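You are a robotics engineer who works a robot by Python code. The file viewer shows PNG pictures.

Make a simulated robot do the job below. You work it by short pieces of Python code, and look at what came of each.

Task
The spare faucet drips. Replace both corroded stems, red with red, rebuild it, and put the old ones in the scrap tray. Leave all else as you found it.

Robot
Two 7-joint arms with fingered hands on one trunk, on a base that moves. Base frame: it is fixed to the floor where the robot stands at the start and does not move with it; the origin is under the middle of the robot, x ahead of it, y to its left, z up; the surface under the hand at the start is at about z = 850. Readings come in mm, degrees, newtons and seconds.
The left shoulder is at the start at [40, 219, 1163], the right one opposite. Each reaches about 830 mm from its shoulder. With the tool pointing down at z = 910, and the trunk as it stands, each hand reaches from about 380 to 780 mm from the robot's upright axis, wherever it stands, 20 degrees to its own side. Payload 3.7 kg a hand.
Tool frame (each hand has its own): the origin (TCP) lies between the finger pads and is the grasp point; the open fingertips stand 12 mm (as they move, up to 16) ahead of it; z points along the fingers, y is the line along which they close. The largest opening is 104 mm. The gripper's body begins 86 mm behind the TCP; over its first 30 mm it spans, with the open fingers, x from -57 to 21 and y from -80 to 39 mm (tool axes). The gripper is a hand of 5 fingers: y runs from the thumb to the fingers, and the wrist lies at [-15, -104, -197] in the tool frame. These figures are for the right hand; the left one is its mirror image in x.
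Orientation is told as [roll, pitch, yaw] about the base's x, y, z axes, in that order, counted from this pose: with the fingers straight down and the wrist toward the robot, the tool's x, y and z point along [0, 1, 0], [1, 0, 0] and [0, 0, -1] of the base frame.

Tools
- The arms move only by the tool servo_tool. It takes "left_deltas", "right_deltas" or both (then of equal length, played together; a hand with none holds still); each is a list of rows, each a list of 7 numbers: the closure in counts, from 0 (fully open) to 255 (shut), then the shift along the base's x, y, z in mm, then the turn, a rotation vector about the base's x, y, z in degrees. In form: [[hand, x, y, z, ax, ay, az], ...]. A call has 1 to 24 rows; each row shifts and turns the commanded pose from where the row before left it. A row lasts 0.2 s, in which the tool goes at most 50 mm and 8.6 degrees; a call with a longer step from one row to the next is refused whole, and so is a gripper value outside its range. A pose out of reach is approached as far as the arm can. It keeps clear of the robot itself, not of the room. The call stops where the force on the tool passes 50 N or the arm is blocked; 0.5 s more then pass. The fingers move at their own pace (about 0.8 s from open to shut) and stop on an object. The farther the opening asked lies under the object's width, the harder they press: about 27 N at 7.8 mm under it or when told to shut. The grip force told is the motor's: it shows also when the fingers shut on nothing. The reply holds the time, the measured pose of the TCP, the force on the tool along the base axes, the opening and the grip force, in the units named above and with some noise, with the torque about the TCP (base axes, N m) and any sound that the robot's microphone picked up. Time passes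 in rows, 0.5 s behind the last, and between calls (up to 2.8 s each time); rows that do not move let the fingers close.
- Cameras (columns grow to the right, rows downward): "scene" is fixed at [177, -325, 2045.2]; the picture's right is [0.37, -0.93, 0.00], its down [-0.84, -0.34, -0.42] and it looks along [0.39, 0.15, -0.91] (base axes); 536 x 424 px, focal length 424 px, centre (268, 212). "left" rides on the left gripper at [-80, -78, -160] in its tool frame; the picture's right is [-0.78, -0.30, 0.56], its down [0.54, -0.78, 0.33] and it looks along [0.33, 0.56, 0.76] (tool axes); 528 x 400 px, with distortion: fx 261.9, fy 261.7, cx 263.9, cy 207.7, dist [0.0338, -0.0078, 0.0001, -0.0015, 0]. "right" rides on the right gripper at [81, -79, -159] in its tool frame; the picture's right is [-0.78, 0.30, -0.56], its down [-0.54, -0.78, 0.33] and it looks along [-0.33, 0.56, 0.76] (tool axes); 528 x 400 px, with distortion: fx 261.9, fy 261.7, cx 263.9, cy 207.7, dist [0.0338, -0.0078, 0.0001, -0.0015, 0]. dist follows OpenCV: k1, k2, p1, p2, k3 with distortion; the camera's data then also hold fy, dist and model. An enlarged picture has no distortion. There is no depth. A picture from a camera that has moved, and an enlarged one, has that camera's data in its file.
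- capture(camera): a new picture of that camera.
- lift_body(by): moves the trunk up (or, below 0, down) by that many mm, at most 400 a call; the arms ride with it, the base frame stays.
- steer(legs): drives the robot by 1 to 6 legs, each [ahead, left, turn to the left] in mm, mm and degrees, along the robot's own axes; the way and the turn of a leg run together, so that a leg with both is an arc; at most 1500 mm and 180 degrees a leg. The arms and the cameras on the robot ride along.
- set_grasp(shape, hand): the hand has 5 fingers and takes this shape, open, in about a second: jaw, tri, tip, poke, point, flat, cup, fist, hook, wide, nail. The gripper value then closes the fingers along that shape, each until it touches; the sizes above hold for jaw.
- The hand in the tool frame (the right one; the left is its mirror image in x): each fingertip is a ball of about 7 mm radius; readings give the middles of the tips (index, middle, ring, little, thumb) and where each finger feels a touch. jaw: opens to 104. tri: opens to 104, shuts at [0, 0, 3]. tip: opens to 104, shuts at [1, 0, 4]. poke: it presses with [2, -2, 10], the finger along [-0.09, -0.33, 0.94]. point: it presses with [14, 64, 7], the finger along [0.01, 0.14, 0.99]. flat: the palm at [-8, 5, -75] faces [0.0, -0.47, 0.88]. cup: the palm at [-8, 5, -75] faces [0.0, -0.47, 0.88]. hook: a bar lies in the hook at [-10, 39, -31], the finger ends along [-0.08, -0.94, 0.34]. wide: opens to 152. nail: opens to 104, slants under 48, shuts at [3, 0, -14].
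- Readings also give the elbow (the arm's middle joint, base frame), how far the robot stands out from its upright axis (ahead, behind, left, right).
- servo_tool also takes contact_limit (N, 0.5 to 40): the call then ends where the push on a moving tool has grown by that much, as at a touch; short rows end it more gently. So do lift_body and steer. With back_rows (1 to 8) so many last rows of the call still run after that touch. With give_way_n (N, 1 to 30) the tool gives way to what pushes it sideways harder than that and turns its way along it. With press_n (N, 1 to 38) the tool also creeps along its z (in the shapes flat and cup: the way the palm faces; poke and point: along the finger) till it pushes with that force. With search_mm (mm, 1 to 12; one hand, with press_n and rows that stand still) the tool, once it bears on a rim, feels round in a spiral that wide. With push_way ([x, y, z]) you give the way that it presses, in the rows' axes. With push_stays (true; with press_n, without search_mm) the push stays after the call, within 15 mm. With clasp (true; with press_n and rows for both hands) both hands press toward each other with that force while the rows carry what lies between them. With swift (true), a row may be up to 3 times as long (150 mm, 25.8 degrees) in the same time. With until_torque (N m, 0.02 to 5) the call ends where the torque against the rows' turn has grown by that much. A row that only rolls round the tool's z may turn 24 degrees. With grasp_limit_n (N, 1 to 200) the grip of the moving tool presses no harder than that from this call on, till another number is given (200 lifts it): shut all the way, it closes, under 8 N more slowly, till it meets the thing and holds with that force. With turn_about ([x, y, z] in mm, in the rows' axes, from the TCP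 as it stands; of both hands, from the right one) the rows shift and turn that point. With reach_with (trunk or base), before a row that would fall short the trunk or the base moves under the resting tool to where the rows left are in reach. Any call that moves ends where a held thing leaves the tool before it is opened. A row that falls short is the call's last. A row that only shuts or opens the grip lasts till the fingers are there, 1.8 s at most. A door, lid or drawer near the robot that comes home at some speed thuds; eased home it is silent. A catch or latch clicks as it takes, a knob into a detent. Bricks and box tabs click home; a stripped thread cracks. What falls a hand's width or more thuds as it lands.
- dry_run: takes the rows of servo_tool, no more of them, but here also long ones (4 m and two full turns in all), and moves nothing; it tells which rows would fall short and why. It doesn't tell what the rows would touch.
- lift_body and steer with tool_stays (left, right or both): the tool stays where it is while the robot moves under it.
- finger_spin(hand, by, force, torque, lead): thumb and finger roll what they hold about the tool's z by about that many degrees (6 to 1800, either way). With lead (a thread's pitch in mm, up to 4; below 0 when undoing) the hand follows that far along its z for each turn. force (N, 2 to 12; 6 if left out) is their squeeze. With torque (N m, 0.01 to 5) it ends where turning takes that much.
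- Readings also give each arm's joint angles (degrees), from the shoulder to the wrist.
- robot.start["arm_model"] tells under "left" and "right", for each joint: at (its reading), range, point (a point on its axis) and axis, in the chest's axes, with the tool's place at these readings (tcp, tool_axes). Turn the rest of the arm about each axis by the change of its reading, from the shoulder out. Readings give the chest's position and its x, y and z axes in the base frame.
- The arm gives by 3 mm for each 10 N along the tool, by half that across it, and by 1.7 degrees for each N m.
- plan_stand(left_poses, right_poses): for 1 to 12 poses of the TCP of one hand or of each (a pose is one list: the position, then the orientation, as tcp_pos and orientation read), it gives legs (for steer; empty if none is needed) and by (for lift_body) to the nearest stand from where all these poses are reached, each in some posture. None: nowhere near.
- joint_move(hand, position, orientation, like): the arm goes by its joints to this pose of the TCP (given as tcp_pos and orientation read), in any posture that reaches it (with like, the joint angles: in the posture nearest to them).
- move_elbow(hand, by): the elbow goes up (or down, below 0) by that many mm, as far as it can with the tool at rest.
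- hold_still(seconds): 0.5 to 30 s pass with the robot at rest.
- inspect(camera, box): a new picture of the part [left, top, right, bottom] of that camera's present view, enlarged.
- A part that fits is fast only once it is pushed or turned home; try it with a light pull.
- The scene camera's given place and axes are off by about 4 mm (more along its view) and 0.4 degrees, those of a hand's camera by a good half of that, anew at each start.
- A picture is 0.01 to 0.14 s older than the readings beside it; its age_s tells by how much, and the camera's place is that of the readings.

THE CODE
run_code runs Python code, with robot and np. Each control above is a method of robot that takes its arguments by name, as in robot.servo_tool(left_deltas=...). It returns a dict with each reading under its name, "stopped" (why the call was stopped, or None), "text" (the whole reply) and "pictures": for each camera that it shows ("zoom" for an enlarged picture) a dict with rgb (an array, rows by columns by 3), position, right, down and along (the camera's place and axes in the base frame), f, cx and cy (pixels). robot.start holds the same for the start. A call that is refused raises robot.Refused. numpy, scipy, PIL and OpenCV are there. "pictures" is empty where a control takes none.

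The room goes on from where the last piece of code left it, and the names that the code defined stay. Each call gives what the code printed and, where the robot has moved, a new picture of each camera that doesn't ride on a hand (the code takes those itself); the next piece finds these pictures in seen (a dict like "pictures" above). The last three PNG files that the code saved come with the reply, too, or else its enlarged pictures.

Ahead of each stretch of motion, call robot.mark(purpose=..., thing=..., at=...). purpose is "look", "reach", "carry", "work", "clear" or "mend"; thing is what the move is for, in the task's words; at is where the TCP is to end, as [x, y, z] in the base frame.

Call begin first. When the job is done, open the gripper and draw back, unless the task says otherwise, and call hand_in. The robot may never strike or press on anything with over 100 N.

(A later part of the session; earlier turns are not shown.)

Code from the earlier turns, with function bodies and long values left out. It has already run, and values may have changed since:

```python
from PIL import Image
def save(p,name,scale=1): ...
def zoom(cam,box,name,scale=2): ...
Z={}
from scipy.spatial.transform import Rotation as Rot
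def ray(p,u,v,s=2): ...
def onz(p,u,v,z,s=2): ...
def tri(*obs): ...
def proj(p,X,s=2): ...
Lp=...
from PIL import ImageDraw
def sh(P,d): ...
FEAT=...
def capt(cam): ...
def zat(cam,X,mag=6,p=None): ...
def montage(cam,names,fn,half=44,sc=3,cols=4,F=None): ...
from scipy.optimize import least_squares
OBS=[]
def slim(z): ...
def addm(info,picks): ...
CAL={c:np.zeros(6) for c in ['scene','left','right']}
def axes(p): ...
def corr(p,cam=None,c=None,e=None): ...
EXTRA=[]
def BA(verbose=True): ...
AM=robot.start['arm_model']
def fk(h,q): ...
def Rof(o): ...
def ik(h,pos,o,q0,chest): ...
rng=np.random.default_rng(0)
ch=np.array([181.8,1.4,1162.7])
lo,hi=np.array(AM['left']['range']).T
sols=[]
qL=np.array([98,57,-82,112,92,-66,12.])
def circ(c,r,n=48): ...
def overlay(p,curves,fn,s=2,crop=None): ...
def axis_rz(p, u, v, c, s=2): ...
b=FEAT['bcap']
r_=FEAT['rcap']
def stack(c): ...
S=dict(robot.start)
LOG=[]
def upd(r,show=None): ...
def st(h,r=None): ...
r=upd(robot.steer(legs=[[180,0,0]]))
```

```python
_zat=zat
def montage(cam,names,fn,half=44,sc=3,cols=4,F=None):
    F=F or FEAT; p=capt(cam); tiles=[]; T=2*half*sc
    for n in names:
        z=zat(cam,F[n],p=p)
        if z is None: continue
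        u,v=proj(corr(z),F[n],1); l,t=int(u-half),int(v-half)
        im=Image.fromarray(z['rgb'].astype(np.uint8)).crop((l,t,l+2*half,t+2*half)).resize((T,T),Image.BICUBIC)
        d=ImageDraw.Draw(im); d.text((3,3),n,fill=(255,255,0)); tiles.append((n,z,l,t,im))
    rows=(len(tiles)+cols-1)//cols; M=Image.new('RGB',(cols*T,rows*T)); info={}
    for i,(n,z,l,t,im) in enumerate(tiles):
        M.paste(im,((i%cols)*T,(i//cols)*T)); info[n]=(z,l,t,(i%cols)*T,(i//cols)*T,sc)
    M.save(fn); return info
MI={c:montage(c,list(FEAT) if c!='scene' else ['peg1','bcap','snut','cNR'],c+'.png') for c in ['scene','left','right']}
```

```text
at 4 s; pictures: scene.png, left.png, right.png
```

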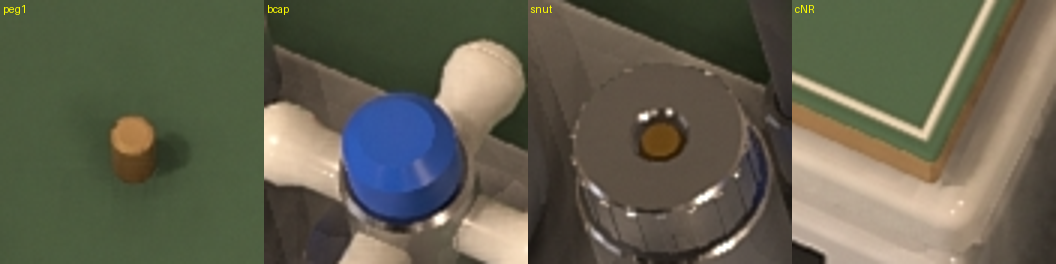

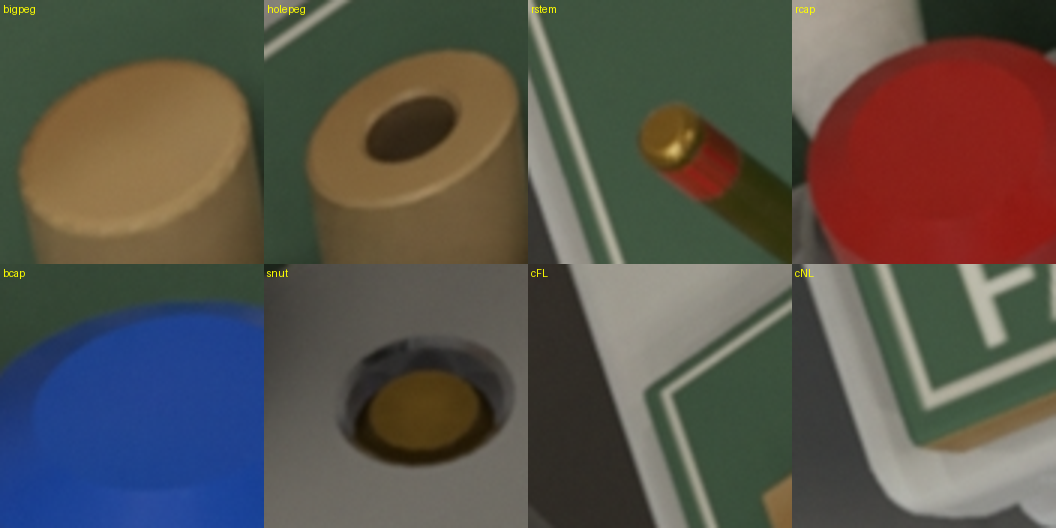

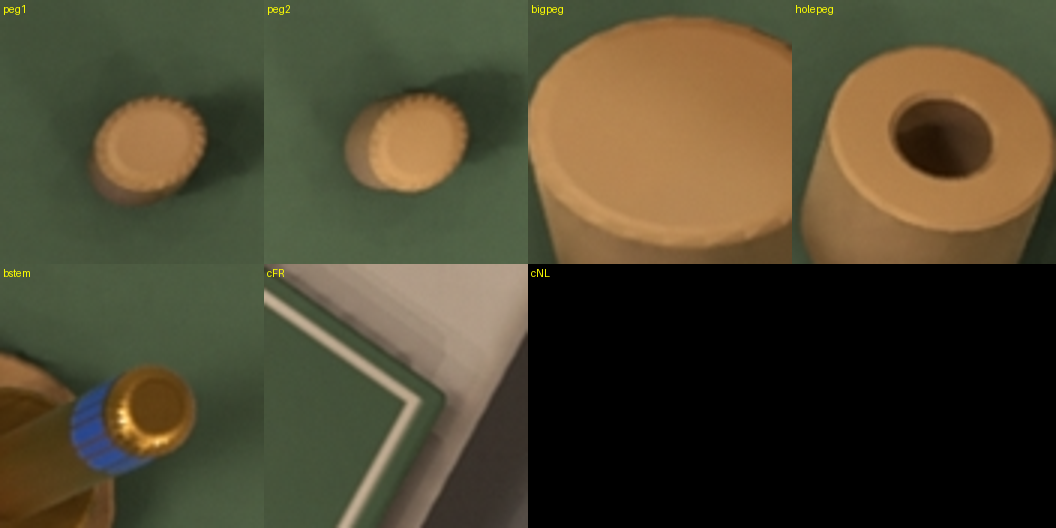

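```python
addm(MI['scene'],{'peg1':(132,134),'bcap':(399,130),'snut':(660,133),'cNR':(925,136)})
addm(MI['left'],{'bigpeg':(135,144),'holepeg':(412,127),'rstem':(667,131),'rcap':(947,140),'snut':(425,400),'cFL':(666,396),'cNL':(930,403)})
addm(MI['right'],{'peg1':(151,143),'peg2':(420,142),'bigpeg':(678,127),'holepeg':(941,136),'bstem':(158,404),'cFR':(414,401)})
import inspect as _i
def BA(verbose=True):
    names=sorted({o[0] for o in OBS}); cams=list(CAL); views=sorted({o[2] for o in OBS if o[1]!='scene'})
    x0=np.concatenate([CAL[c] for c in cams]+[np.array(FEAT[n],float) for n in names]+[np.zeros(6*len(views))])
    def un(x):
        C={c:x[6*i:6*i+6] for i,c in enumerate(cams)}; F={n:x[18+3*i:21+3*i] for i,n in enumerate(names)}
        k=18+3*len(names); V={v:x[k+6*i:k+6*i+6] for i,v in enumerate(views)}; return C,F,V
    def res(x):
        C,F,V=un(x); r=[]; cache={}
        for n,c,vk,p,u,v in OBS:
            if vk not in cache: cache[vk]=corr(p,c=C[c],e=V.get(vk))
            q=dict(cache[vk]); q.update(f=p['f'],cx=p['cx'],cy=p['cy'])
            r+=list((proj(q,F[n],1)-[u,v])/0.7)
        r+=list(C['scene']/[4,4,7,.4,.4,.4])+list(C['left']/[2,2,3,.25,.25,.25])+list(C['right']/[2,2,3,.25,.25,.25])
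        for v in views: r+=list(V[v]/[.35,.35,.35,.1,.1,.1])
        cs=[F[n][2] for n in ['cFL','cFR','cNL','cNR'] if n in F]; r+=list((np.array(cs)-np.mean(cs))/0.3)
        r+=[(F['peg1'][2]-F['peg2'][2])/.2,(F['rstem'][2]-F['bstem'][2])/.3,(F['rcap'][2]-F['bcap'][2])/.3]
        for f in EXTRA: r+=list(f(C,F))
        return np.array(r)
    s=least_squares(res,x0,loss='soft_l1'); C,F,V=un(s.x)
    cov=np.linalg.inv(s.jac.T@s.jac); sd=np.sqrt(np.diag(cov)); sC,sF,_=un(sd)
    CAL.update(C); FEAT.update(F); global VIEW; VIEW=V
    if verbose:
        for c in cams: print(c,np.round(C[c],2).tolist(),np.round(sC[c],2).tolist())
        for n in names: print(n,F[n],sF[n])
        for v in views: print(v[0],np.array(v[1:]),np.round(V[v],2).tolist())
        rr=s.fun[:2*len(OBS)].reshape(-1,2)*.7; print('rms',rr.std(),[(OBS[i][0],OBS[i][1],rr[i]) for i in range(len(OBS)) if np.abs(rr[i]).max()>2])
BA()
ch=np.array(S['chest position']); tgt=[FEAT['rcap'][0],FEAT['rcap'][1],1100]
q,e,m,el=ik('left',np.array(tgt),[0,0,41.5],np.array([114,30,-115,115,74,-92,127.]),ch); print(q,e,m,el)
q2,e,m,el=ik('left',np.array(tgt),[0,0,-48.5],qL,ch); print(q2,e,m,el)
q2,e,m,el=ik('right',np.array([640,42,1050]),[0,0,-48.5],np.array(AM['right']['at']),ch); print(q2,e,m,el)
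q2,e,m,el=ik('right',np.array([640,42,975]),[0,0,-48.5],np.array(AM['right']['at']),ch); print(q2,e,m,el)
```

```text
scene [-6.13, 2.98, 6.52, 0.3, 0.13, -0.11] [3.03, 2.86, 3.89, 0.14, 0.14, 0.13]
left [-0.76, -1.07, 1.65, -0.09, -0.05, 0.05] [1.72, 1.78, 2.29, 0.14, 0.13, 0.13]
right [0.79, 0.88, -0.76, -0.02, 0.12, 0.12] [1.8, 1.69, 2.21, 0.14, 0.17, 0.15]
bcap [639.1  41.4 998.7] [2.1 1.9 2.4]
bigpeg [798.6  62.5 896. ] [2.6 2.1 2.6]
bstem [ 787.5 -155.1  927.6] [2.5 2.2 2.6]
cFL [947.  368.5 865.3] [3.3 2.6 2.7]
cFR [ 915.1 -198.   865.4] [3.1 2.5 2.7]
cNL [597.9 387.4 865.3] [2.4 2.3 2.7]
cNR [ 566.8 -178.5  865.2] [2.2 2.2 2.7]
holepeg [884.8   3.2 887.8] [2.8 2.2 2.7]
peg1 [723.1 -57.3 877.3] [2.4 2.1 2.6]
peg2 [ 693.8 -139.9  877.2] [2.4 2.1 2.6]
rcap [645.7 160.  998.6] [2.2 1.9 2.4]
rstem [814.8 339.2 927.6] [2.7 2.3 2.6]
snut [642.5 100.8 977. ] [2.2 1.9 2.4]
left [ 311.4  200.4 1330.2] [0.01, -0.03, -0.16, 0.02, -0.0, 0.03]
left [ 490.5  201.4 1330.2] [-0.03, -0.0, 0.19, -0.03, -0.0, -0.02]
right [ 486.3  -65.1 1338.4] [0.63, -0.05, -0.33, 0.03, 0.06, 0.0]
right [ 666.8  -63.7 1339.4] [-0.48, 0.08, 0.31, -0.03, -0.04, 0.01]
rms 0.33332108573755975 []
[ 131.7   30.8 -114.6  110.7   88.7  -92.3  113.1] 0.0004147273982980459 22.717284803664455 [ 436.5  364.8 1346.2]
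[101.3  55.1 -79.1 108.   98.5 -70.2   7.2] 6.691833431552174e-05 35.96713308137775 [ 413.9  467.  1207.5]
[ 122.9   -7.2 -111.9   84.   -81.5   95.1  -49.7] 0.0012258834383891894 15.832575991252572 [ 486.7 -162.3 1328.1]
[ 111.8   -7.3 -112.5   86.1  -91.2   94.6  -43.3] 0.0011990386860918799 15.65615472485542 [ 513.3 -161.4 1273.3]
at 4 s; pictures: none, as the robot has not moved
```

```python
robot.mark(purpose='reach',thing='red handle',at=[645.7,160,1090])
r=upd(robot.joint_move(hand='left',position=[645.7,160,1090],orientation=[0,0,41.5],like=[130,31,-114,111,88,-92,113]),'left')
print(S['left_joint angles'],S['left_elbow'],S['chest position'])
p=capt('left'); p['cam']='left'; save(p,'a.png',2)
MI=montage('left',list(FEAT),'b.png',half=66,sc=2)
```

```text
left t 9.5 pos [646.0, 158.8, 1089.8] ori [-0.1, 0.2, 41.4] F [-0.5, 0.4, -0.6] T [0.01, 0.0, 0.0] gap 103.9 grip 0.2 stop None
[130.8, 30.6, -114.4, 111.6, 87.8, -92.0, 114.2] [438.6, 366.8, 1344.3] [182.6, -0.1, 1163.0]
at 10 s; pictures: scene, a.png, b.png
```

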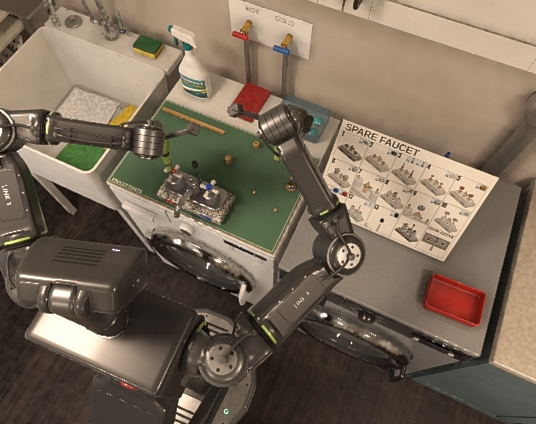

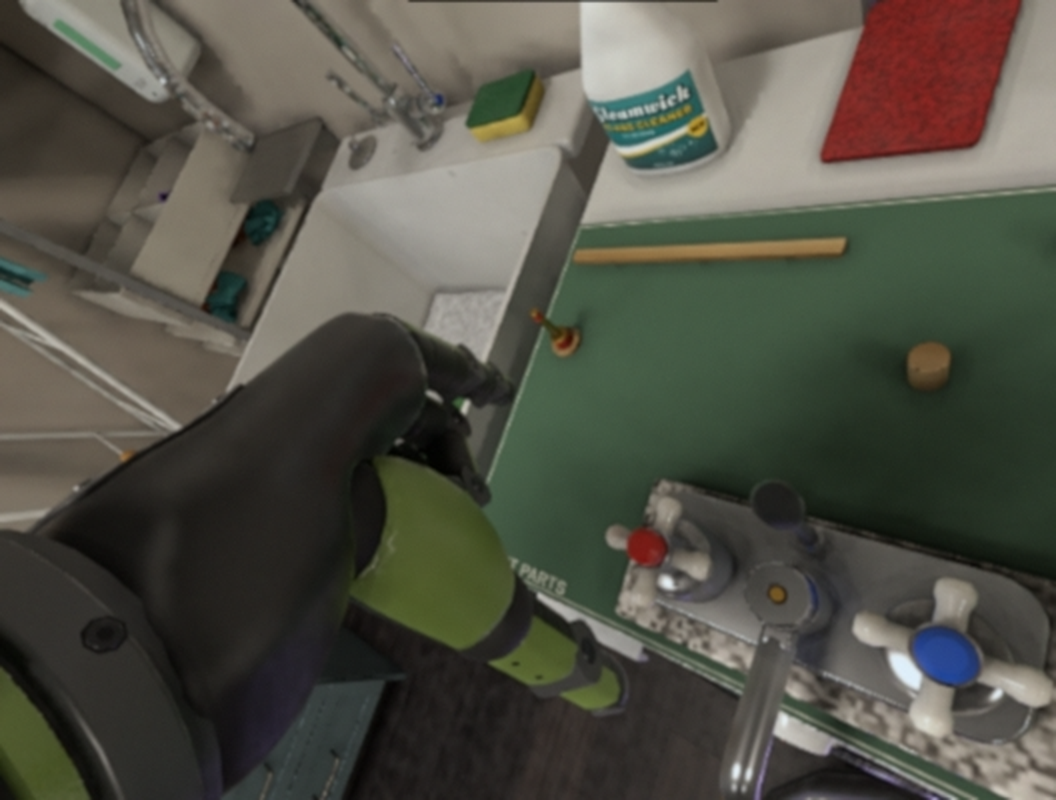

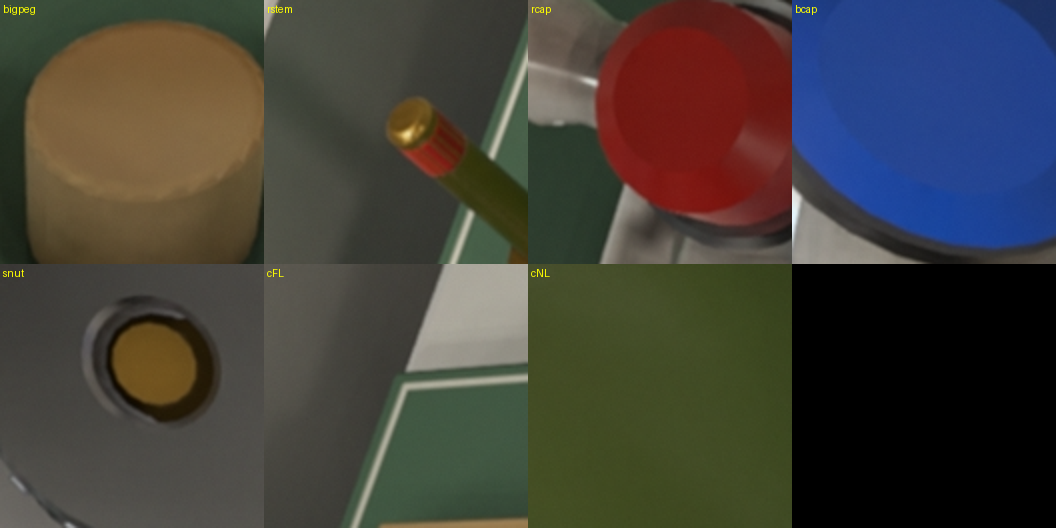

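```python
addm(MI,{'bigpeg':(147,108),'rstem':(408,118),'rcap':(680,98),'snut':(151,361),'cFL':(405,386)})
BA()
zb=zat('left',FEAT['bcap'],4); zr=zat('left',FEAT['rcap'],4)
overlay(zb,[circ(FEAT['bcap'],6),circ(FEAT['bcap']-[0,0,3],9)],'a.png'); overlay(zr,[circ(FEAT['rcap'],6),circ(FEAT['rcap']-[0,0,3],9)],'b.png')
zs=zat('scene',S['left_tcp_pos']+np.array([0,0,40]),4); save(zs,'c.png',2)
```

```text
scene [-6.38, 1.63, 5.36, 0.3, 0.1, -0.12] [2.76, 2.44, 3.75, 0.11, 0.11, 0.12]
left [-3.12, 0.01, 3.29, -0.07, -0.05, 0.04] [1.67, 1.08, 1.94, 0.11, 0.1, 0.11]
right [0.02, -0.66, -0.29, 0.02, 0.09, 0.15] [1.56, 1.45, 2.06, 0.13, 0.15, 0.14]
bcap [640.9  43.5 997.2] [1.2 1.2 2.4]
bigpeg [800.7  64.7 894.5] [1.4 1.3 2.7]
bstem [ 789.5 -153.5  926.1] [1.6 1.7 2.6]
cFL [949.2 371.6 863.8] [1.8 1.2 2.7]
cFR [ 917.4 -196.5  863.9] [2.1 2.  2.7]
cNL [599.2 390.5 863.8] [1.1 1.1 2.7]
cNR [ 568.1 -177.   863.7] [1.5 1.9 2.7]
holepeg [887.2   5.3 886.2] [1.7 1.4 2.7]
peg1 [725.  -55.4 875.6] [1.5 1.5 2.7]
peg2 [ 695.5 -138.3  875.6] [1.6 1.7 2.7]
rcap [647.5 162.6 997. ] [1.1 1.  2.4]
rstem [816.8 342.3 926.1] [1.3 1.  2.6]
snut [644.2 103.1 975.5] [1.1 1.2 2.4]
left [ 311.4  200.4 1330.2] [0.11, 0.07, -0.19, 0.01, 0.01, 0.04]
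left [ 490.5  201.4 1330.2] [-0.1, -0.2, 0.4, -0.03, 0.01, -0.04]
left [ 640.9   47.4 1250.2] [-0.06, 0.11, -0.06, 0.01, -0.03, 0.01]
right [ 486.3  -65.1 1338.4] [0.53, -0.04, -0.44, 0.01, 0.05, -0.01]
right [ 666.8  -63.7 1339.4] [-0.52, 0.03, 0.43, -0.01, -0.04, 0.03]
rms 0.3275289394299079 []
at 10 s; pictures: a.png, b.png, c.png
```

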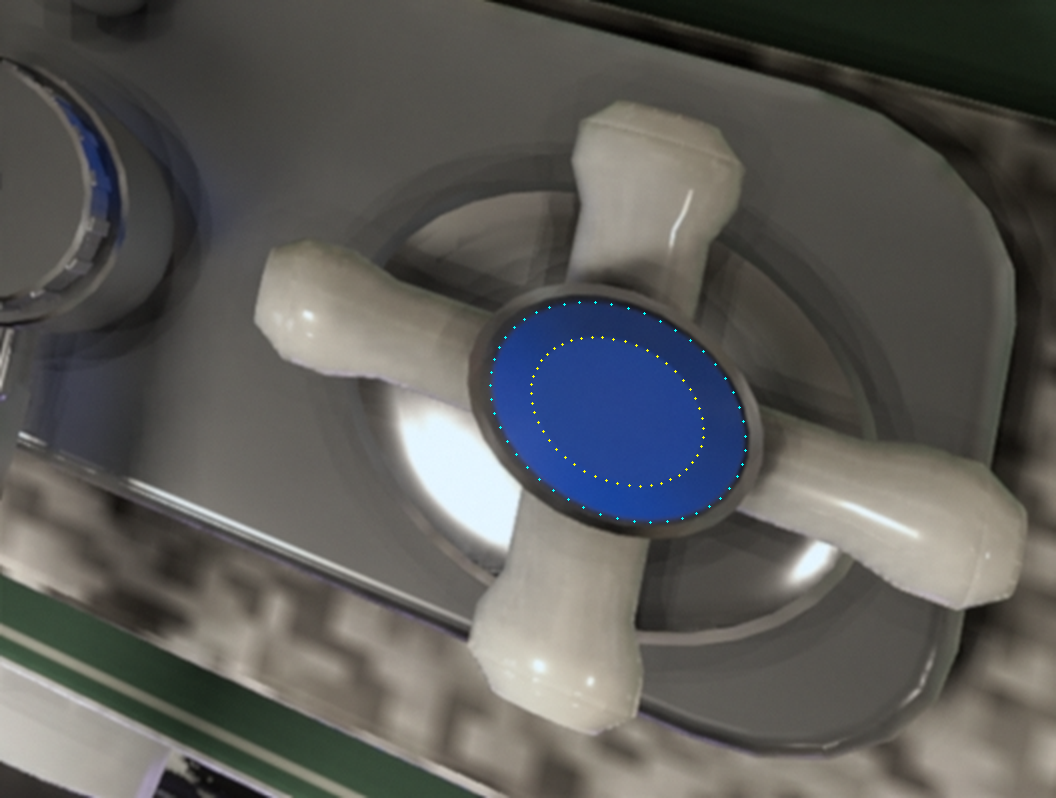

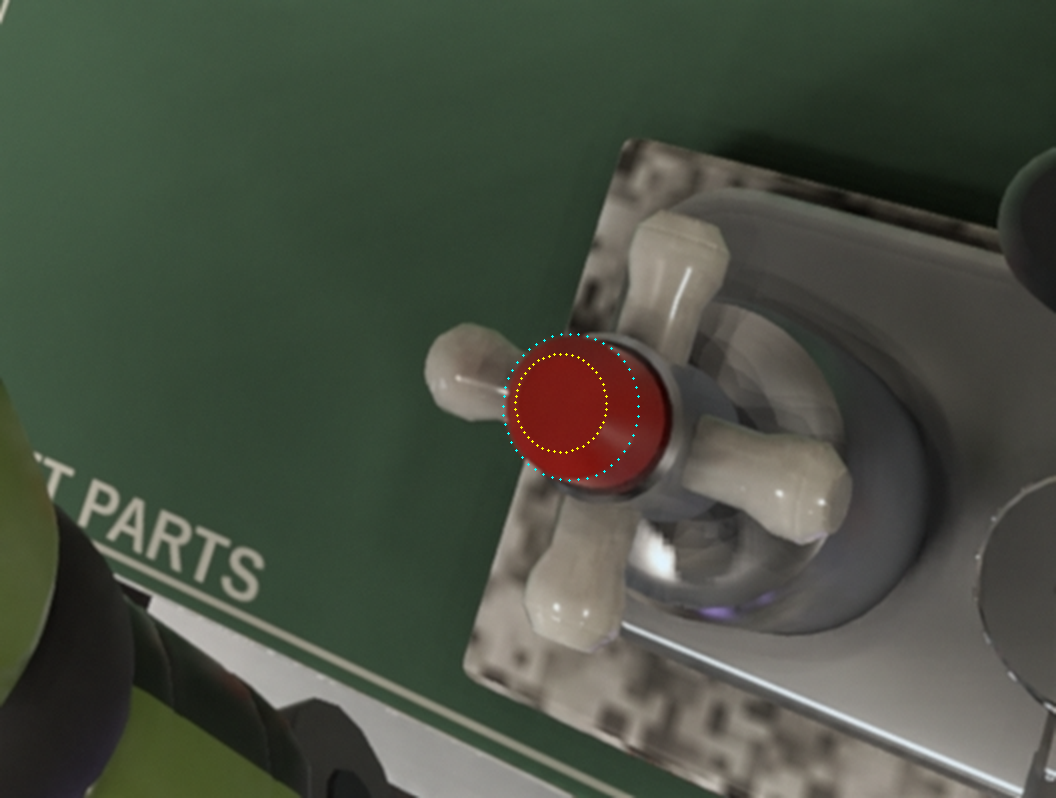

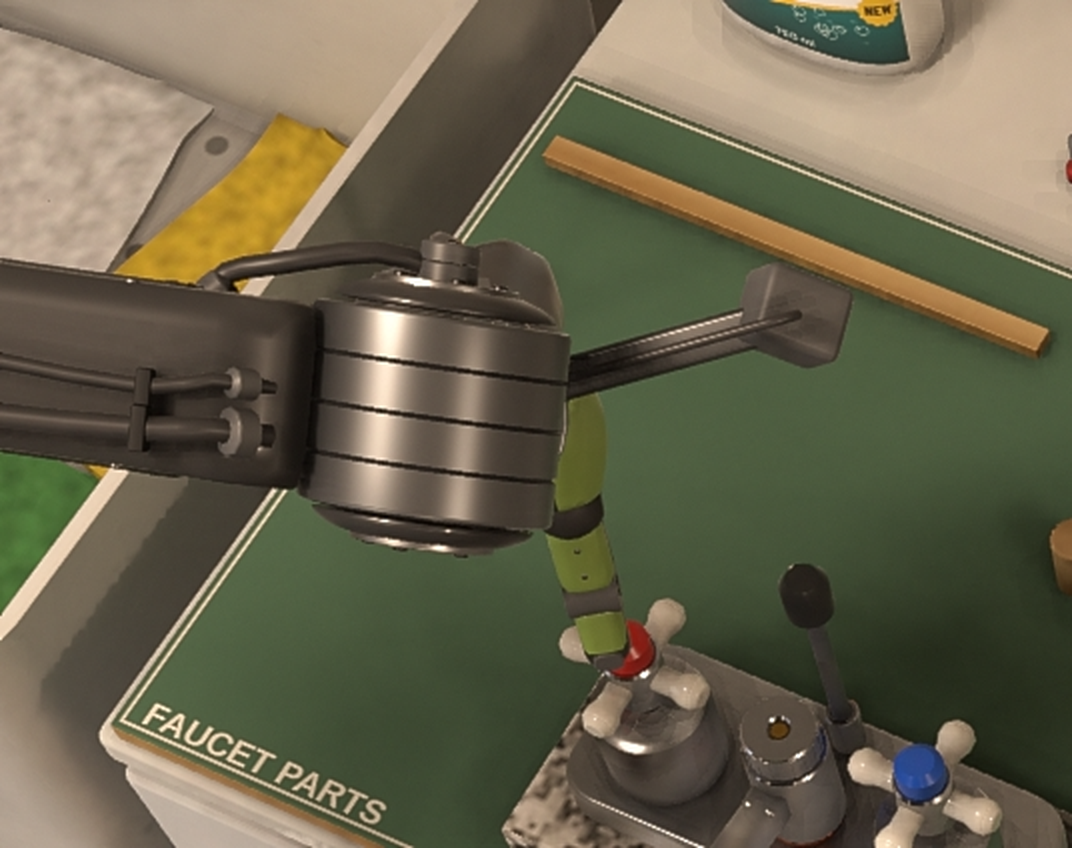

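```python
from scipy.interpolate import PchipInterpolator
GRIP={'left':0.,'right':0.}
def cnt(gap): return float(np.clip(255*(1-gap/104.),0,255))
def pos(h): return np.array(S[h+'_tcp_pos'],float)
def ori(h): return np.array(S[h+'_orientation'],float)
CMD={h:[pos(h),ori(h)] for h in GRIP}
def sync(h): CMD[h]=[pos(h),ori(h)]
def rows_for(h,wps,yaw=None,g=None,v=36,n=None,gspan=(0,1),yspan=(0,1),rnd=25,o=None):
    """smooth path from the commanded pose through waypoints (corners rounded), eased in and out"""
    p0,o0=CMD[h]; P=[p0]+[np.array(w,float) for w in wps]
    pts=[P[0]]
    for i in range(1,len(P)-1):
        a,b,c=P[i-1],P[i],P[i+1]; la,lc=np.linalg.norm(b-a),np.linalg.norm(c-b); ra=min(rnd,la/2,lc/2)
        A=b+(a-b)/max(la,1e-9)*ra; C=b+(c-b)/max(lc,1e-9)*ra
        pts+=[(1-t)**2*A+2*t*(1-t)*b+t*t*C for t in np.linspace(0,1,9)]
    pts.append(P[-1]); pts=np.array(pts); s=np.r_[0,np.cumsum(np.linalg.norm(np.diff(pts,axis=0),axis=1)+1e-9)]; L=s[-1]
    o1=np.array(o,float) if o is not None else (o0 if yaw is None else np.array([0,0,yaw],float))
    rv=np.degrees(Rot.from_matrix(Rof(o1)@Rof(o0).T).as_rotvec()); ang=np.linalg.norm(rv)
    g0=GRIP[h]; g1=g0 if g is None else g
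    N=n or int(max(2,np.ceil(L/v)+1,np.ceil(ang/(yspan[1]-yspan[0])/6.)))
    while True:
        t=np.linspace(0,1,N+1); k=np.arange(N)+.5; w=np.minimum(1,np.minimum(k,N-k)/2.2); u=np.r_[0,np.cumsum(w)]/w.sum()
        X=np.array([np.interp(u*L,s,pts[:,j]) for j in range(3)]).T
        fy=np.clip((u-yspan[0])/(yspan[1]-yspan[0]),0,1); fg=np.clip((u-gspan[0])/(gspan[1]-gspan[0]),0,1)
        rows=[[g0+(g1-g0)*fg[i+1]]+list(X[i+1]-X[i])+list(rv*(fy[i+1]-fy[i])) for i in range(N)]
        if max(np.linalg.norm(r[1:4]) for r in rows)<49.5 and max(np.linalg.norm(r[4:]) for r in rows)<8.5: break
        N+=1
    return [[float(x) for x in r] for r in rows],P[-1],o1,g1
def servo(h,rows,show=True,**kw):
    r=upd(robot.servo_tool(**{h+'_deltas':rows},**kw)); GRIP[h]=rows[-1][0]
    if show: st(h,r)
    return r
def go(h,wps,yaw=None,g=None,still=0,show=True,kw={},**k):
    rows,p1,o1,g1=rows_for(h,wps,yaw,g,**k); rows+=[[g1,0,0,0,0,0,0]]*still
    for i in range(0,len(rows),24):
        r=servo(h,rows[i:i+24],show=show and i+24>=len(rows),**kw)
        if r['stopped']: print('STOPPED',r['stopped']); sync(h); return r
    CMD[h]=[p1,o1]
    if 'press_n' in kw or 'give_way_n' in kw: sync(h)
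    if show: print('   err',pos(h)-p1,ori(h)-o1)
    return r
sync('left'); sync('right')
RV=FEAT['rcap'][:2].copy(); BV=FEAT['bcap'][:2].copy()
robot.mark(purpose='reach',thing='red handle',at=[*RV,977])
go('left',[[*RV,1012]],yaw=41.5,g=cnt(44),v=25)
print(S['left_fingertips'])
def tips(h):
    R=Rof(ori(h)); return pos(h)+np.array(S[h+'_fingertips'])@R.T
def ball(p,c,r):
    q=corr(p); d=c-q['position']; d/=np.linalg.norm(d); a=np.cross(d,[0,0,1.]); a/=np.linalg.norm(a); b=np.cross(d,a); t=np.linspace(0,2*np.pi,30)
    return c+r*(np.outer(np.cos(t),a)+np.outer(np.sin(t),b))
def view(h,fn='a.png',mag=2.5,curves=[],X=None,cam=None,balls=True):
    z=zat(cam or h,pos(h)-[0,0,8] if X is None else X,mag); T=tips(h)
    overlay(z,([ball(z,T[0],7),ball(z,T[4],7)] if balls else [])+curves,fn); return z
z=view('left',curves=[circ(FEAT['rcap'],6),circ(FEAT['rcap']-[0,0,3],9)])
```

```text
left t 11.0 pos [646.3, 162.0, 1010.3] ori [-0.1, 0.2, 41.4] F [0.4, 0.3, 0.1] T [0.0, -0.01, -0.04] gap 46.6 grip 8.1 stop None
   | left joints allow a turn about the tool's z of: [260.0, -90.0]
   err [-1.2 -0.6 -1.7] [-0.1  0.2 -0.1]
[[-0.7, 28.5, 3.8], [8.9, -4.0, -47.5], [25.7, -8.0, -56.0], [35.9, -8.5, -61.1], [-0.3, -32.2, 3.2]]
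at 11 s; pictures: scene, a.png
```

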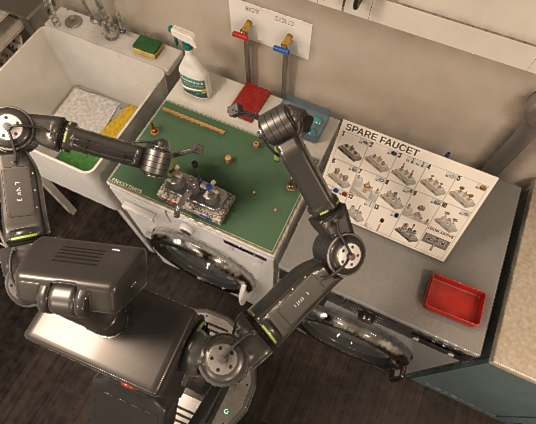

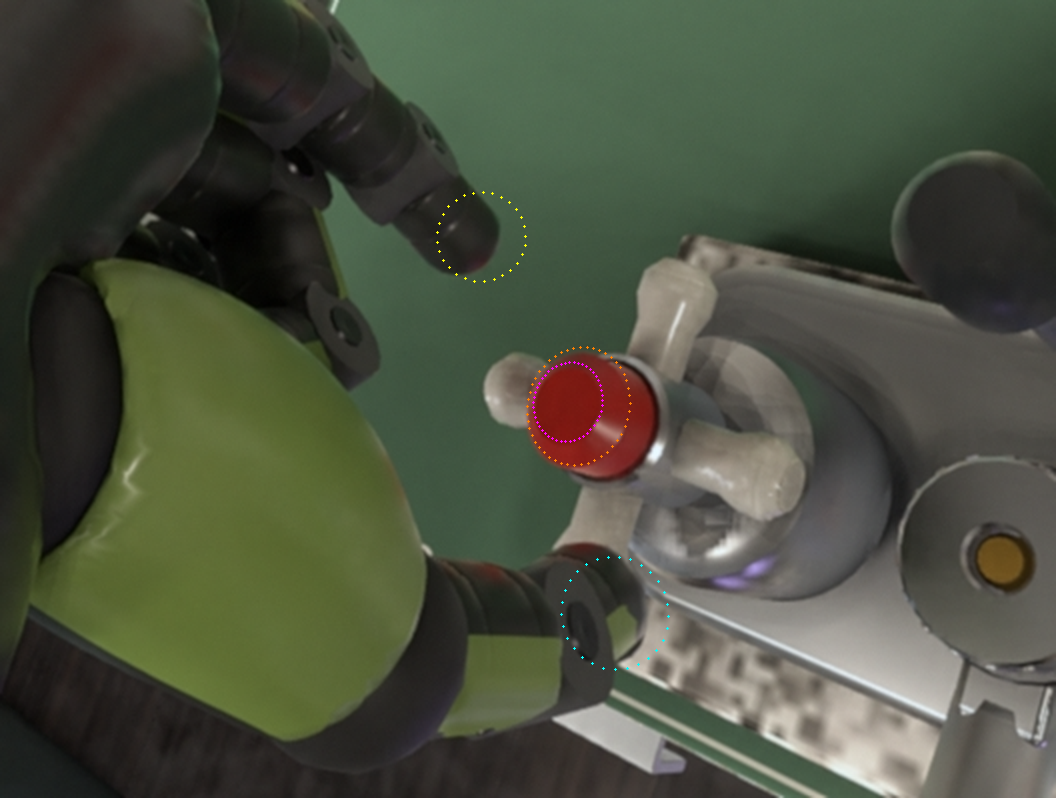

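```python
z=view('right','b.png',mag=2)
MI=montage('left',['bigpeg','rstem','rcap','snut','cFL'],'c.png',half=88,sc=2,cols=3)
z=zat('left',tips('left')[0],5); overlay(z,[ball(z,tips('left')[0],7)],'a.png')
```

```text
at 11 s; pictures: b.png, c.png, a.png
```

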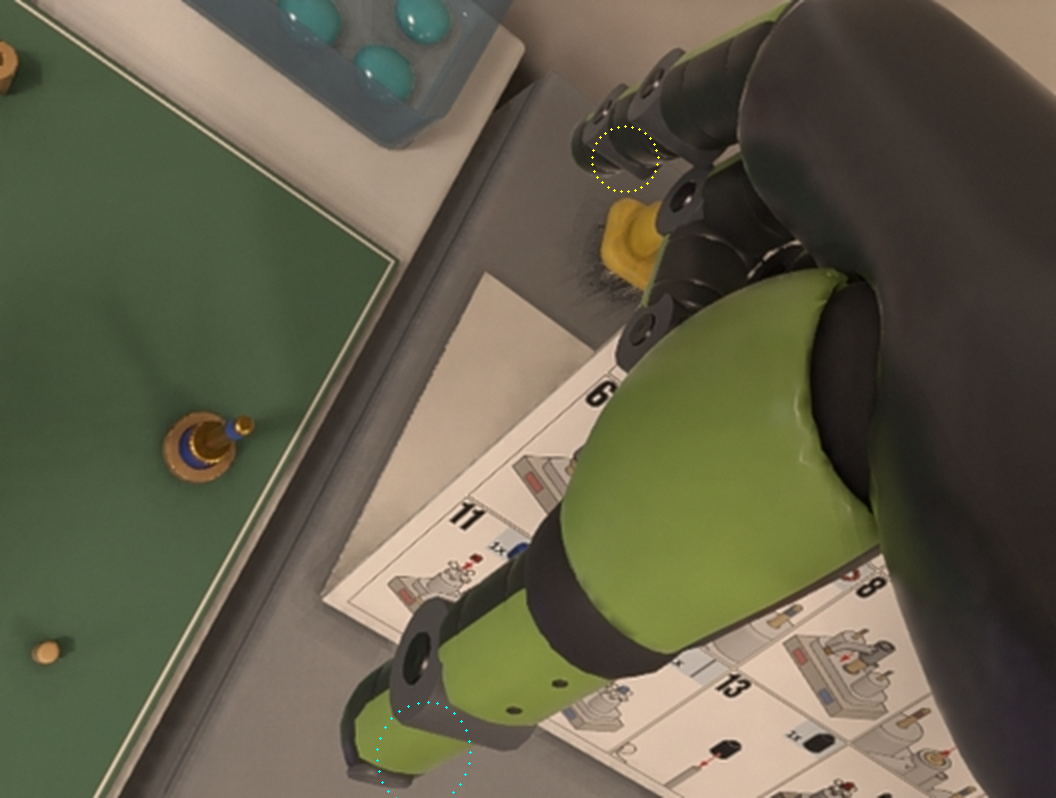

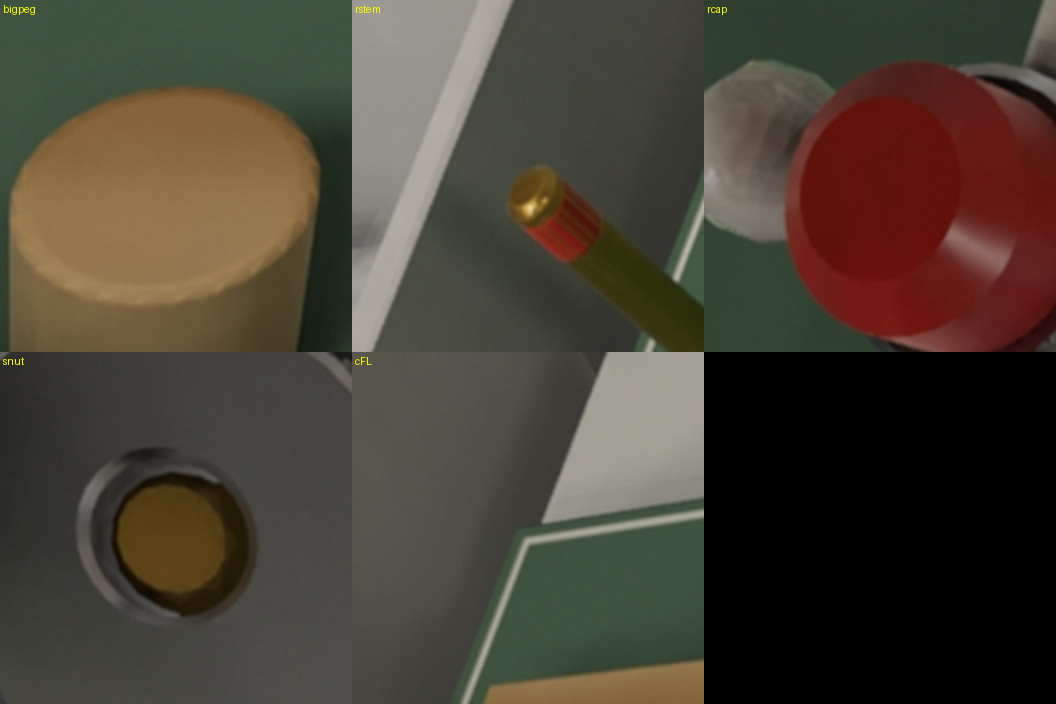

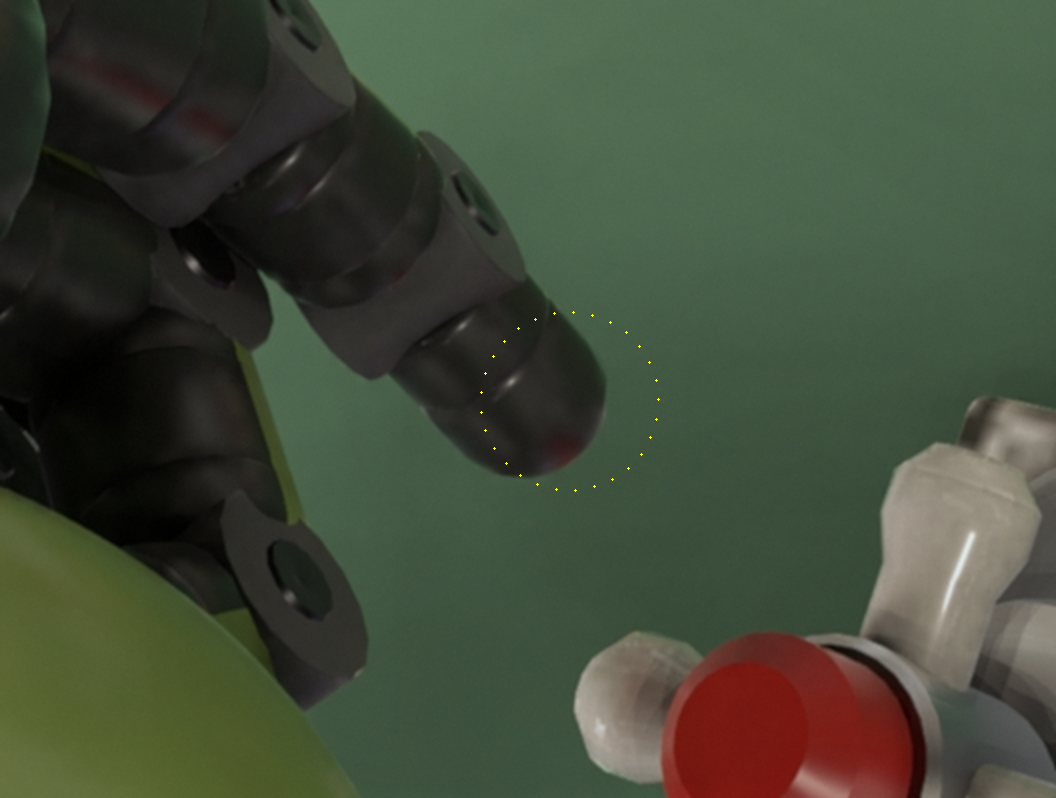

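```python
addm(MI,{'bigpeg':(165,193),'rstem':(531,190),'rcap':(881,189),'snut':(167,536),'cFL':(527,541)})
TIPOBS=[('left',slim(z),tips('left')[0].copy(),520/2,390/2)]
def tipres(C,F):
    r=[]
    for c,p,X,u,v in TIPOBS:
        q=corr(p,c=C[c]); d=(X-q['position'])@q['along']; r+=list((proj(q,X,1)-[u,v])/p['f']*d/0.8)
    return r
BA(); print('--- with tip'); EXTRA[:]=[tipres]; BA(); print(tipres(CAL,FEAT))
zs=view('left','a.png',mag=6,cam='scene',curves=[circ(FEAT['rcap'],6)])
```

```text
scene [-4.98, 2.05, 3.77, 0.27, 0.07, -0.13] [2.62, 2.42, 3.51, 0.11, 0.11, 0.12]
left [-2.49, 0.1, 2.36, -0.11, -0.07, 0.06] [1.58, 1.06, 1.82, 0.11, 0.1, 0.11]
right [0.3, -0.01, -0.25, 0.0, 0.09, 0.12] [1.54, 1.35, 1.96, 0.12, 0.14, 0.14]
bcap [640.3  42.9 996.7] [1.1 1.1 2.3]
bigpeg [800.4  64.2 893.6] [1.3 1.2 2.5]
bstem [ 789.2 -154.4  925.4] [1.5 1.6 2.4]
cFL [948.8 371.6 863.2] [1.5 1.1 2.5]
cFR [ 917.2 -197.4  863.2] [1.9 1.8 2.5]
cNL [598.4 390.4 863.1] [1.  1.  2.5]
cNR [ 567.5 -178.   863. ] [1.5 1.7 2.5]
holepeg [887.1   4.7 885.2] [1.6 1.3 2.6]
peg1 [724.6 -56.2 874.8] [1.4 1.4 2.5]
peg2 [ 695.1 -139.1  874.7] [1.5 1.6 2.5]
rcap [646.9 162.1 996.5] [1.  1.  2.2]
rstem [816.4 342.2 925.4] [1.1 0.9 2.4]
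snut [643.7 102.6 975. ] [1.  1.1 2.3]
left [ 311.4  200.4 1330.2] [0.14, 0.14, -0.18, -0.01, 0.03, 0.03]
left [ 490.5  201.4 1330.2] [-0.1, -0.2, 0.66, -0.05, 0.03, -0.05]
left [ 640.2   51.3 1169.8] [0.03, -0.16, -0.59, 0.07, -0.02, 0.01]
left [ 640.9   47.4 1250.2] [-0.11, 0.22, 0.21, -0.02, -0.05, 0.02]
right [ 486.3  -65.1 1338.4] [0.58, -0.02, -0.54, 0.0, 0.05, -0.01]
right [ 666.8  -63.7 1339.4] [-0.52, 0.02, 0.52, -0.0, -0.03, 0.03]
rms 0.32929418946856737 []
--- with tip
scene [-3.88, 2.97, 4.41, 0.26, 0.08, -0.19] [2.46, 2.44, 3.71, 0.11, 0.11, 0.11]
left [-0.28, 0.7, 3.88, -0.13, -0.06, 0.01] [1.11, 0.75, 1.8, 0.11, 0.09, 0.11]
right [-0.13, 1.03, 1.96, 0.02, 0.11, 0.07] [1.52, 1.2, 1.76, 0.12, 0.15, 0.13]
bcap [640.7  42.  993.7] [0.9 1.1 1.7]
bigpeg [801.   63.3 890.5] [1.1 1.1 2. ]
bstem [ 790.  -155.6  922.4] [1.3 1.5 1.9]
cFL [949.3 371.2 860. ] [1.4 1.1 2. ]
cFR [ 918.3 -198.6  860. ] [1.7 1.7 2. ]
cNL [598.4 389.8 859.9] [0.9 1.  2. ]
cNR [ 568.  -179.4  859.8] [1.3 1.6 2. ]
holepeg [887.9   3.8 882.1] [1.4 1.3 2. ]
peg1 [725.2 -57.3 871.7] [1.2 1.3 2. ]
peg2 [ 695.8 -140.4  871.6] [1.2 1.5 2. ]
rcap [647.2 161.3 993.5] [0.8 0.9 1.7]
rstem [816.7 341.7 922.4] [1.  0.9 1.8]
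snut [644.  101.7 972. ] [0.8 1.  1.7]
left [ 311.4  200.4 1330.2] [0.12, 0.12, -0.16, -0.01, 0.02, 0.03]
left [ 490.5  201.4 1330.2] [-0.19, -0.28, 0.86, -0.04, 0.0, -0.06]
left [ 640.2   51.3 1169.8] [0.06, -0.1, -0.58, 0.06, -0.02, 0.01]
left [ 640.9   47.4 1250.2] [-0.15, 0.27, 0.17, -0.03, -0.05, 0.02]
right [ 486.3  -65.1 1338.4] [0.55, 0.04, -0.51, -0.01, 0.05, -0.02]
right [ 666.8  -63.7 1339.4] [-0.57, -0.01, 0.68, 0.01, -0.03, 0.04]
rms 0.32935023381040174 []
[np.float64(1.4062113667042837), np.float64(0.025275762023749107)]
at 11 s; pictures: a.png
```

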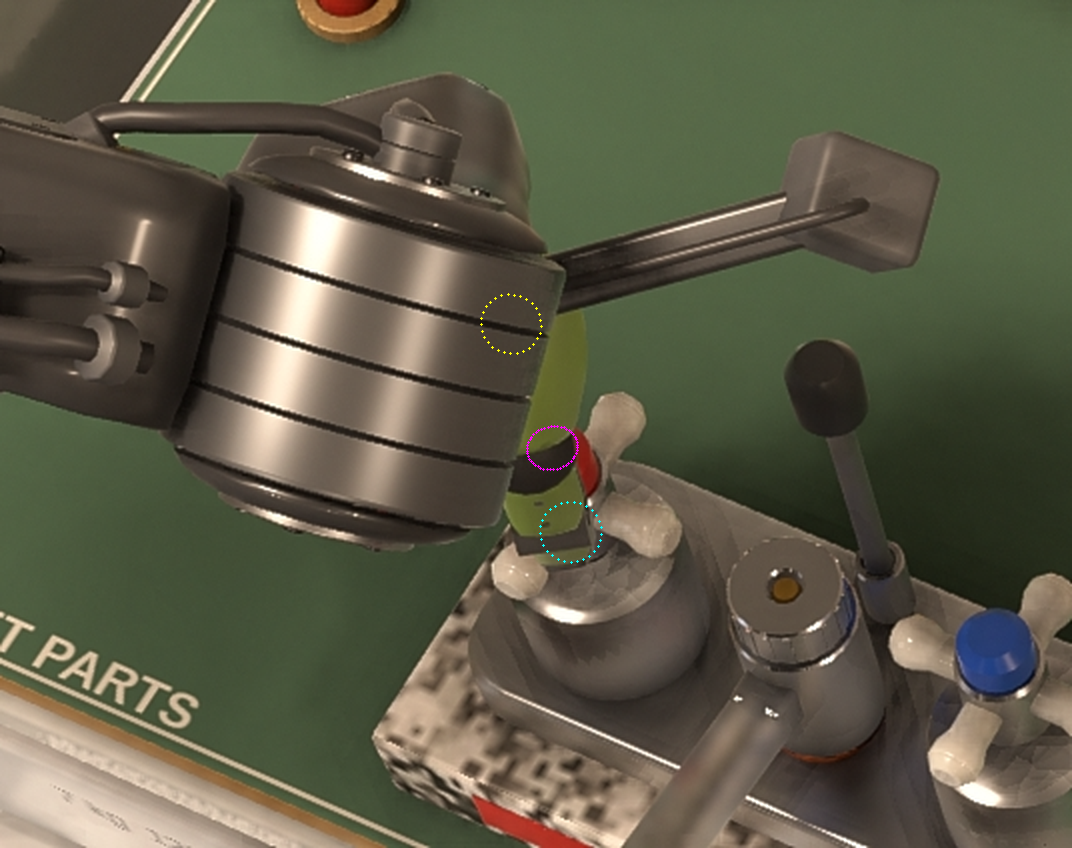

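```python
RV=FEAT['rcap'][:2].copy(); BV=FEAT['bcap'][:2].copy()
sync('left')
go('left',[[*RV,975]],yaw=41.5,g=cnt(36),v=15)
print(S['left_fingertips'])
r=servo('left',[[cnt(10),0,0,0,0,0,0]]*3,grasp_limit_n=8)
print(r['text'])
z=view('left',mag=3,curves=[circ(FEAT['rcap'],6),circ(FEAT['rcap']-[0,0,3],9)])
```

```text
left t 12.3 pos [648.2, 163.1, 978.3] ori [0.2, -0.5, 41.3] F [-0.6, 0.3, 0.3] T [0.0, -0.03, 0.0] gap 37.3 grip 0.2 stop None
   | left joints allow a turn about the tool's z of: [260.0, -90.0]
   err [1.  1.8 3.3] [ 0.2 -0.5 -0.2]
[[-0.8, 24.2, 4.1], [8.9, -4.0, -47.5], [25.1, -7.5, -55.2], [35.9, -8.5, -61.1], [0.0, -25.5, 2.6]]
left t 14.0 pos [648.0, 161.2, 979.2] ori [0.2, -0.5, 41.3] F [-1.8, -2.6, 0.0] T [-0.03, -0.02, 0.0] gap 23.5 grip 7.4 stop None
   | left_touch: [[0.0, 8.7, 3.5], -, -, -, [0.5, -12.8, 2.5]]
   | left joints allow a turn about the tool's z of: [260.0, -90.0]
clock: 14.0
left_tcp_pos: [648.0, 161.2, 979.2]
left_orientation: [0.2, -0.5, 41.3]
left_force: [-1.8, -2.6, 0.0]
left_mean force: [-1.39, -1.39, -0.21]
left_torque: [-0.03, -0.02, 0.0]
left_finger_gap: 23.5
left_grasp_force: 7.4
left_shape: tip
left_fingertips: [[-0.7, 13.8, 2.9], [8.1, -3.1, -57.5], [23.9, -6.5, -63.7], [35.5, -7.7, -68.8], [-0.4, -18.0, 1.3]]
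left_touch: [[0.0, 8.7, 3.5], -, -, -, [0.5, -12.8, 2.5]]
left_joint angles: [119.0, 28.6, -121.6, 115.9, 74.4, -85.6, 126.2]
left_elbow: [474.1, 359.1, 1295.5]
right_tcp_pos: [745.5, -146.0, 1178.4]
right_orientation: [0.0, 0.2, 0.3]
right_force: [-0.4, 0.5, -0.5]
right_mean force: [0.03, -0.04, -0.27]
right_torque: [-0.01, 0.01, -0.03]
right_finger_gap: 104.1
right_grasp_force: 0.0
right_shape: tip
right_fingertips: [[0.2, 57.8, 1.5], [-8.9, -3.8, -47.0], [-25.1, -7.2, -54.5], [-36.2, -8.5, -60.9], [-0.7, -60.4, 2.1]]
right_joint angles: [95.1, 28.4, -55.5, 86.3, -119.7, 104.1, -134.5]
right_elbow: [507.7, -351.6, 1202.7]
left joints allow a turn about the tool's z of: [260.0, -90.0]
trunk travel left (down, up): [-400.0, 71.0]
robot x, y, heading: [182.9, 3.8, 0.4]
stands out: [632.0, 342.0, 428.0, 435.0]
chest position: [182.1, 0.5, 1163.9]
chest axes: [[1.0, 0.0047, -0.0024], [-0.0047, 1.0, 0.0005], [0.0024, -0.0005, 1.0]]
at 14 s; pictures: scene, a.png
```

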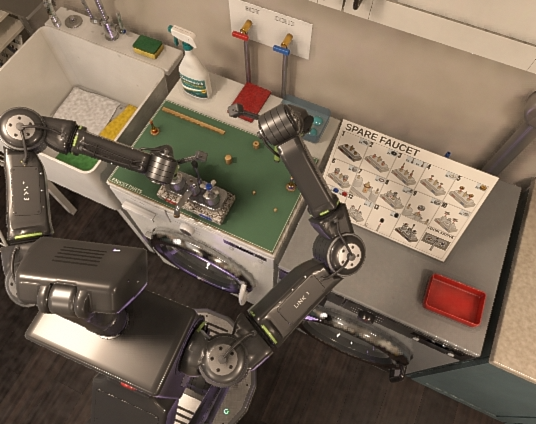

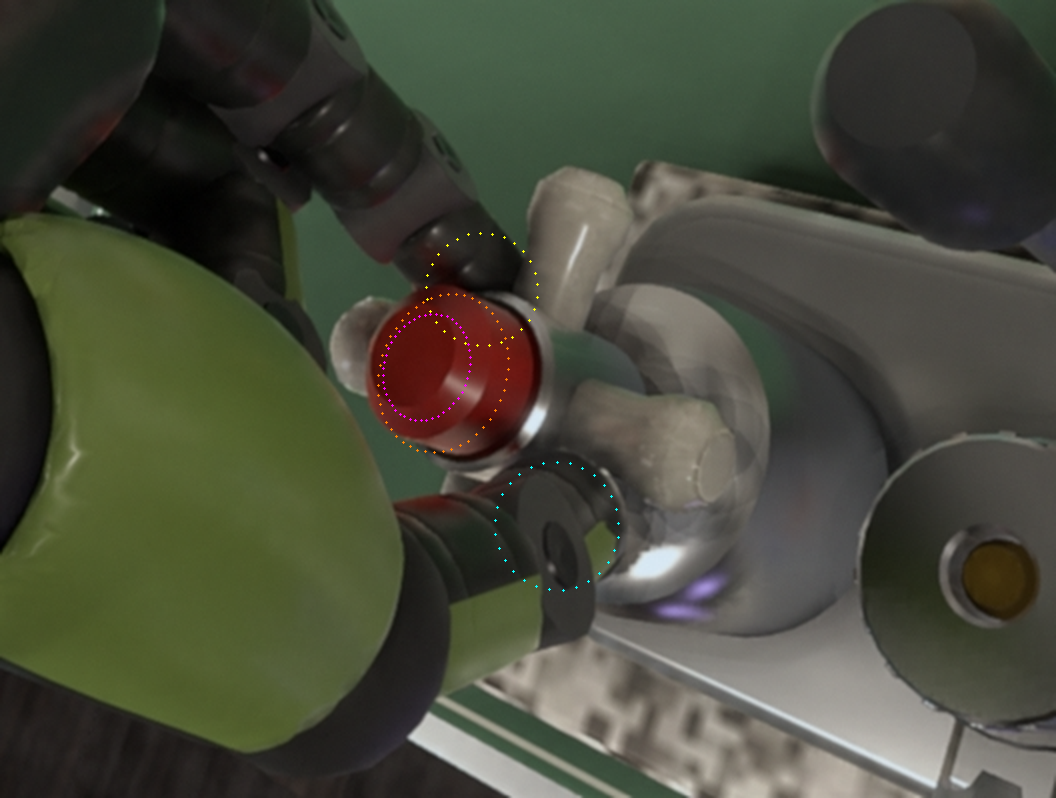

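```python
CMD['left']=[np.array([648.1,163.1,977.0]),np.array([0.1,-0.3,41.5])]
robot.mark(purpose='work',thing='red handle (pull off)',at=[647.5,162,1010])
r=servo('left',[[255,-0.4,-0.8,0,0,0,0],[255,0,0,0,0,0,0]],grasp_limit_n=25); CMD['left'][0]+=[-0.4,-0.8,0]
r=go('left',[CMD['left'][0]+[0,0,10]],n=5,kw=dict(contact_limit=25))
z=view('left',mag=3,curves=[circ(FEAT['rcap'],6),circ(FEAT['snut'],4)])
```

```text
left t 14.9 pos [648.5, 160.0, 978.3] ori [0.2, -0.5, 41.3] F [0.1, -3.2, 1.0] T [0.02, -0.03, 0.02] gap 18.4 grip 25.1 stop None
   | left_touch: [[-2.2, 10.9, 3.0], -, -, -, [1.7, -12.2, 3.0]]
   | left joints allow a turn about the tool's z of: [260.0, -90.0]
left t 16.2 pos [648.3, 160.9, 987.5] ori [0.2, -0.5, 41.3] F [0.1, -2.7, -2.2] T [-0.03, 0.01, 0.0] gap 17.9 grip 24.8 stop None
   | left_touch: [[0.3, 10.5, 2.7], -, -, -, [1.1, -11.3, 1.9]]
   | left joints allow a turn about the tool's z of: [260.0, -90.0]
   err [ 0.6 -1.4  0.5] [ 0.1 -0.2 -0.2]
at 16 s; pictures: scene, a.png
```

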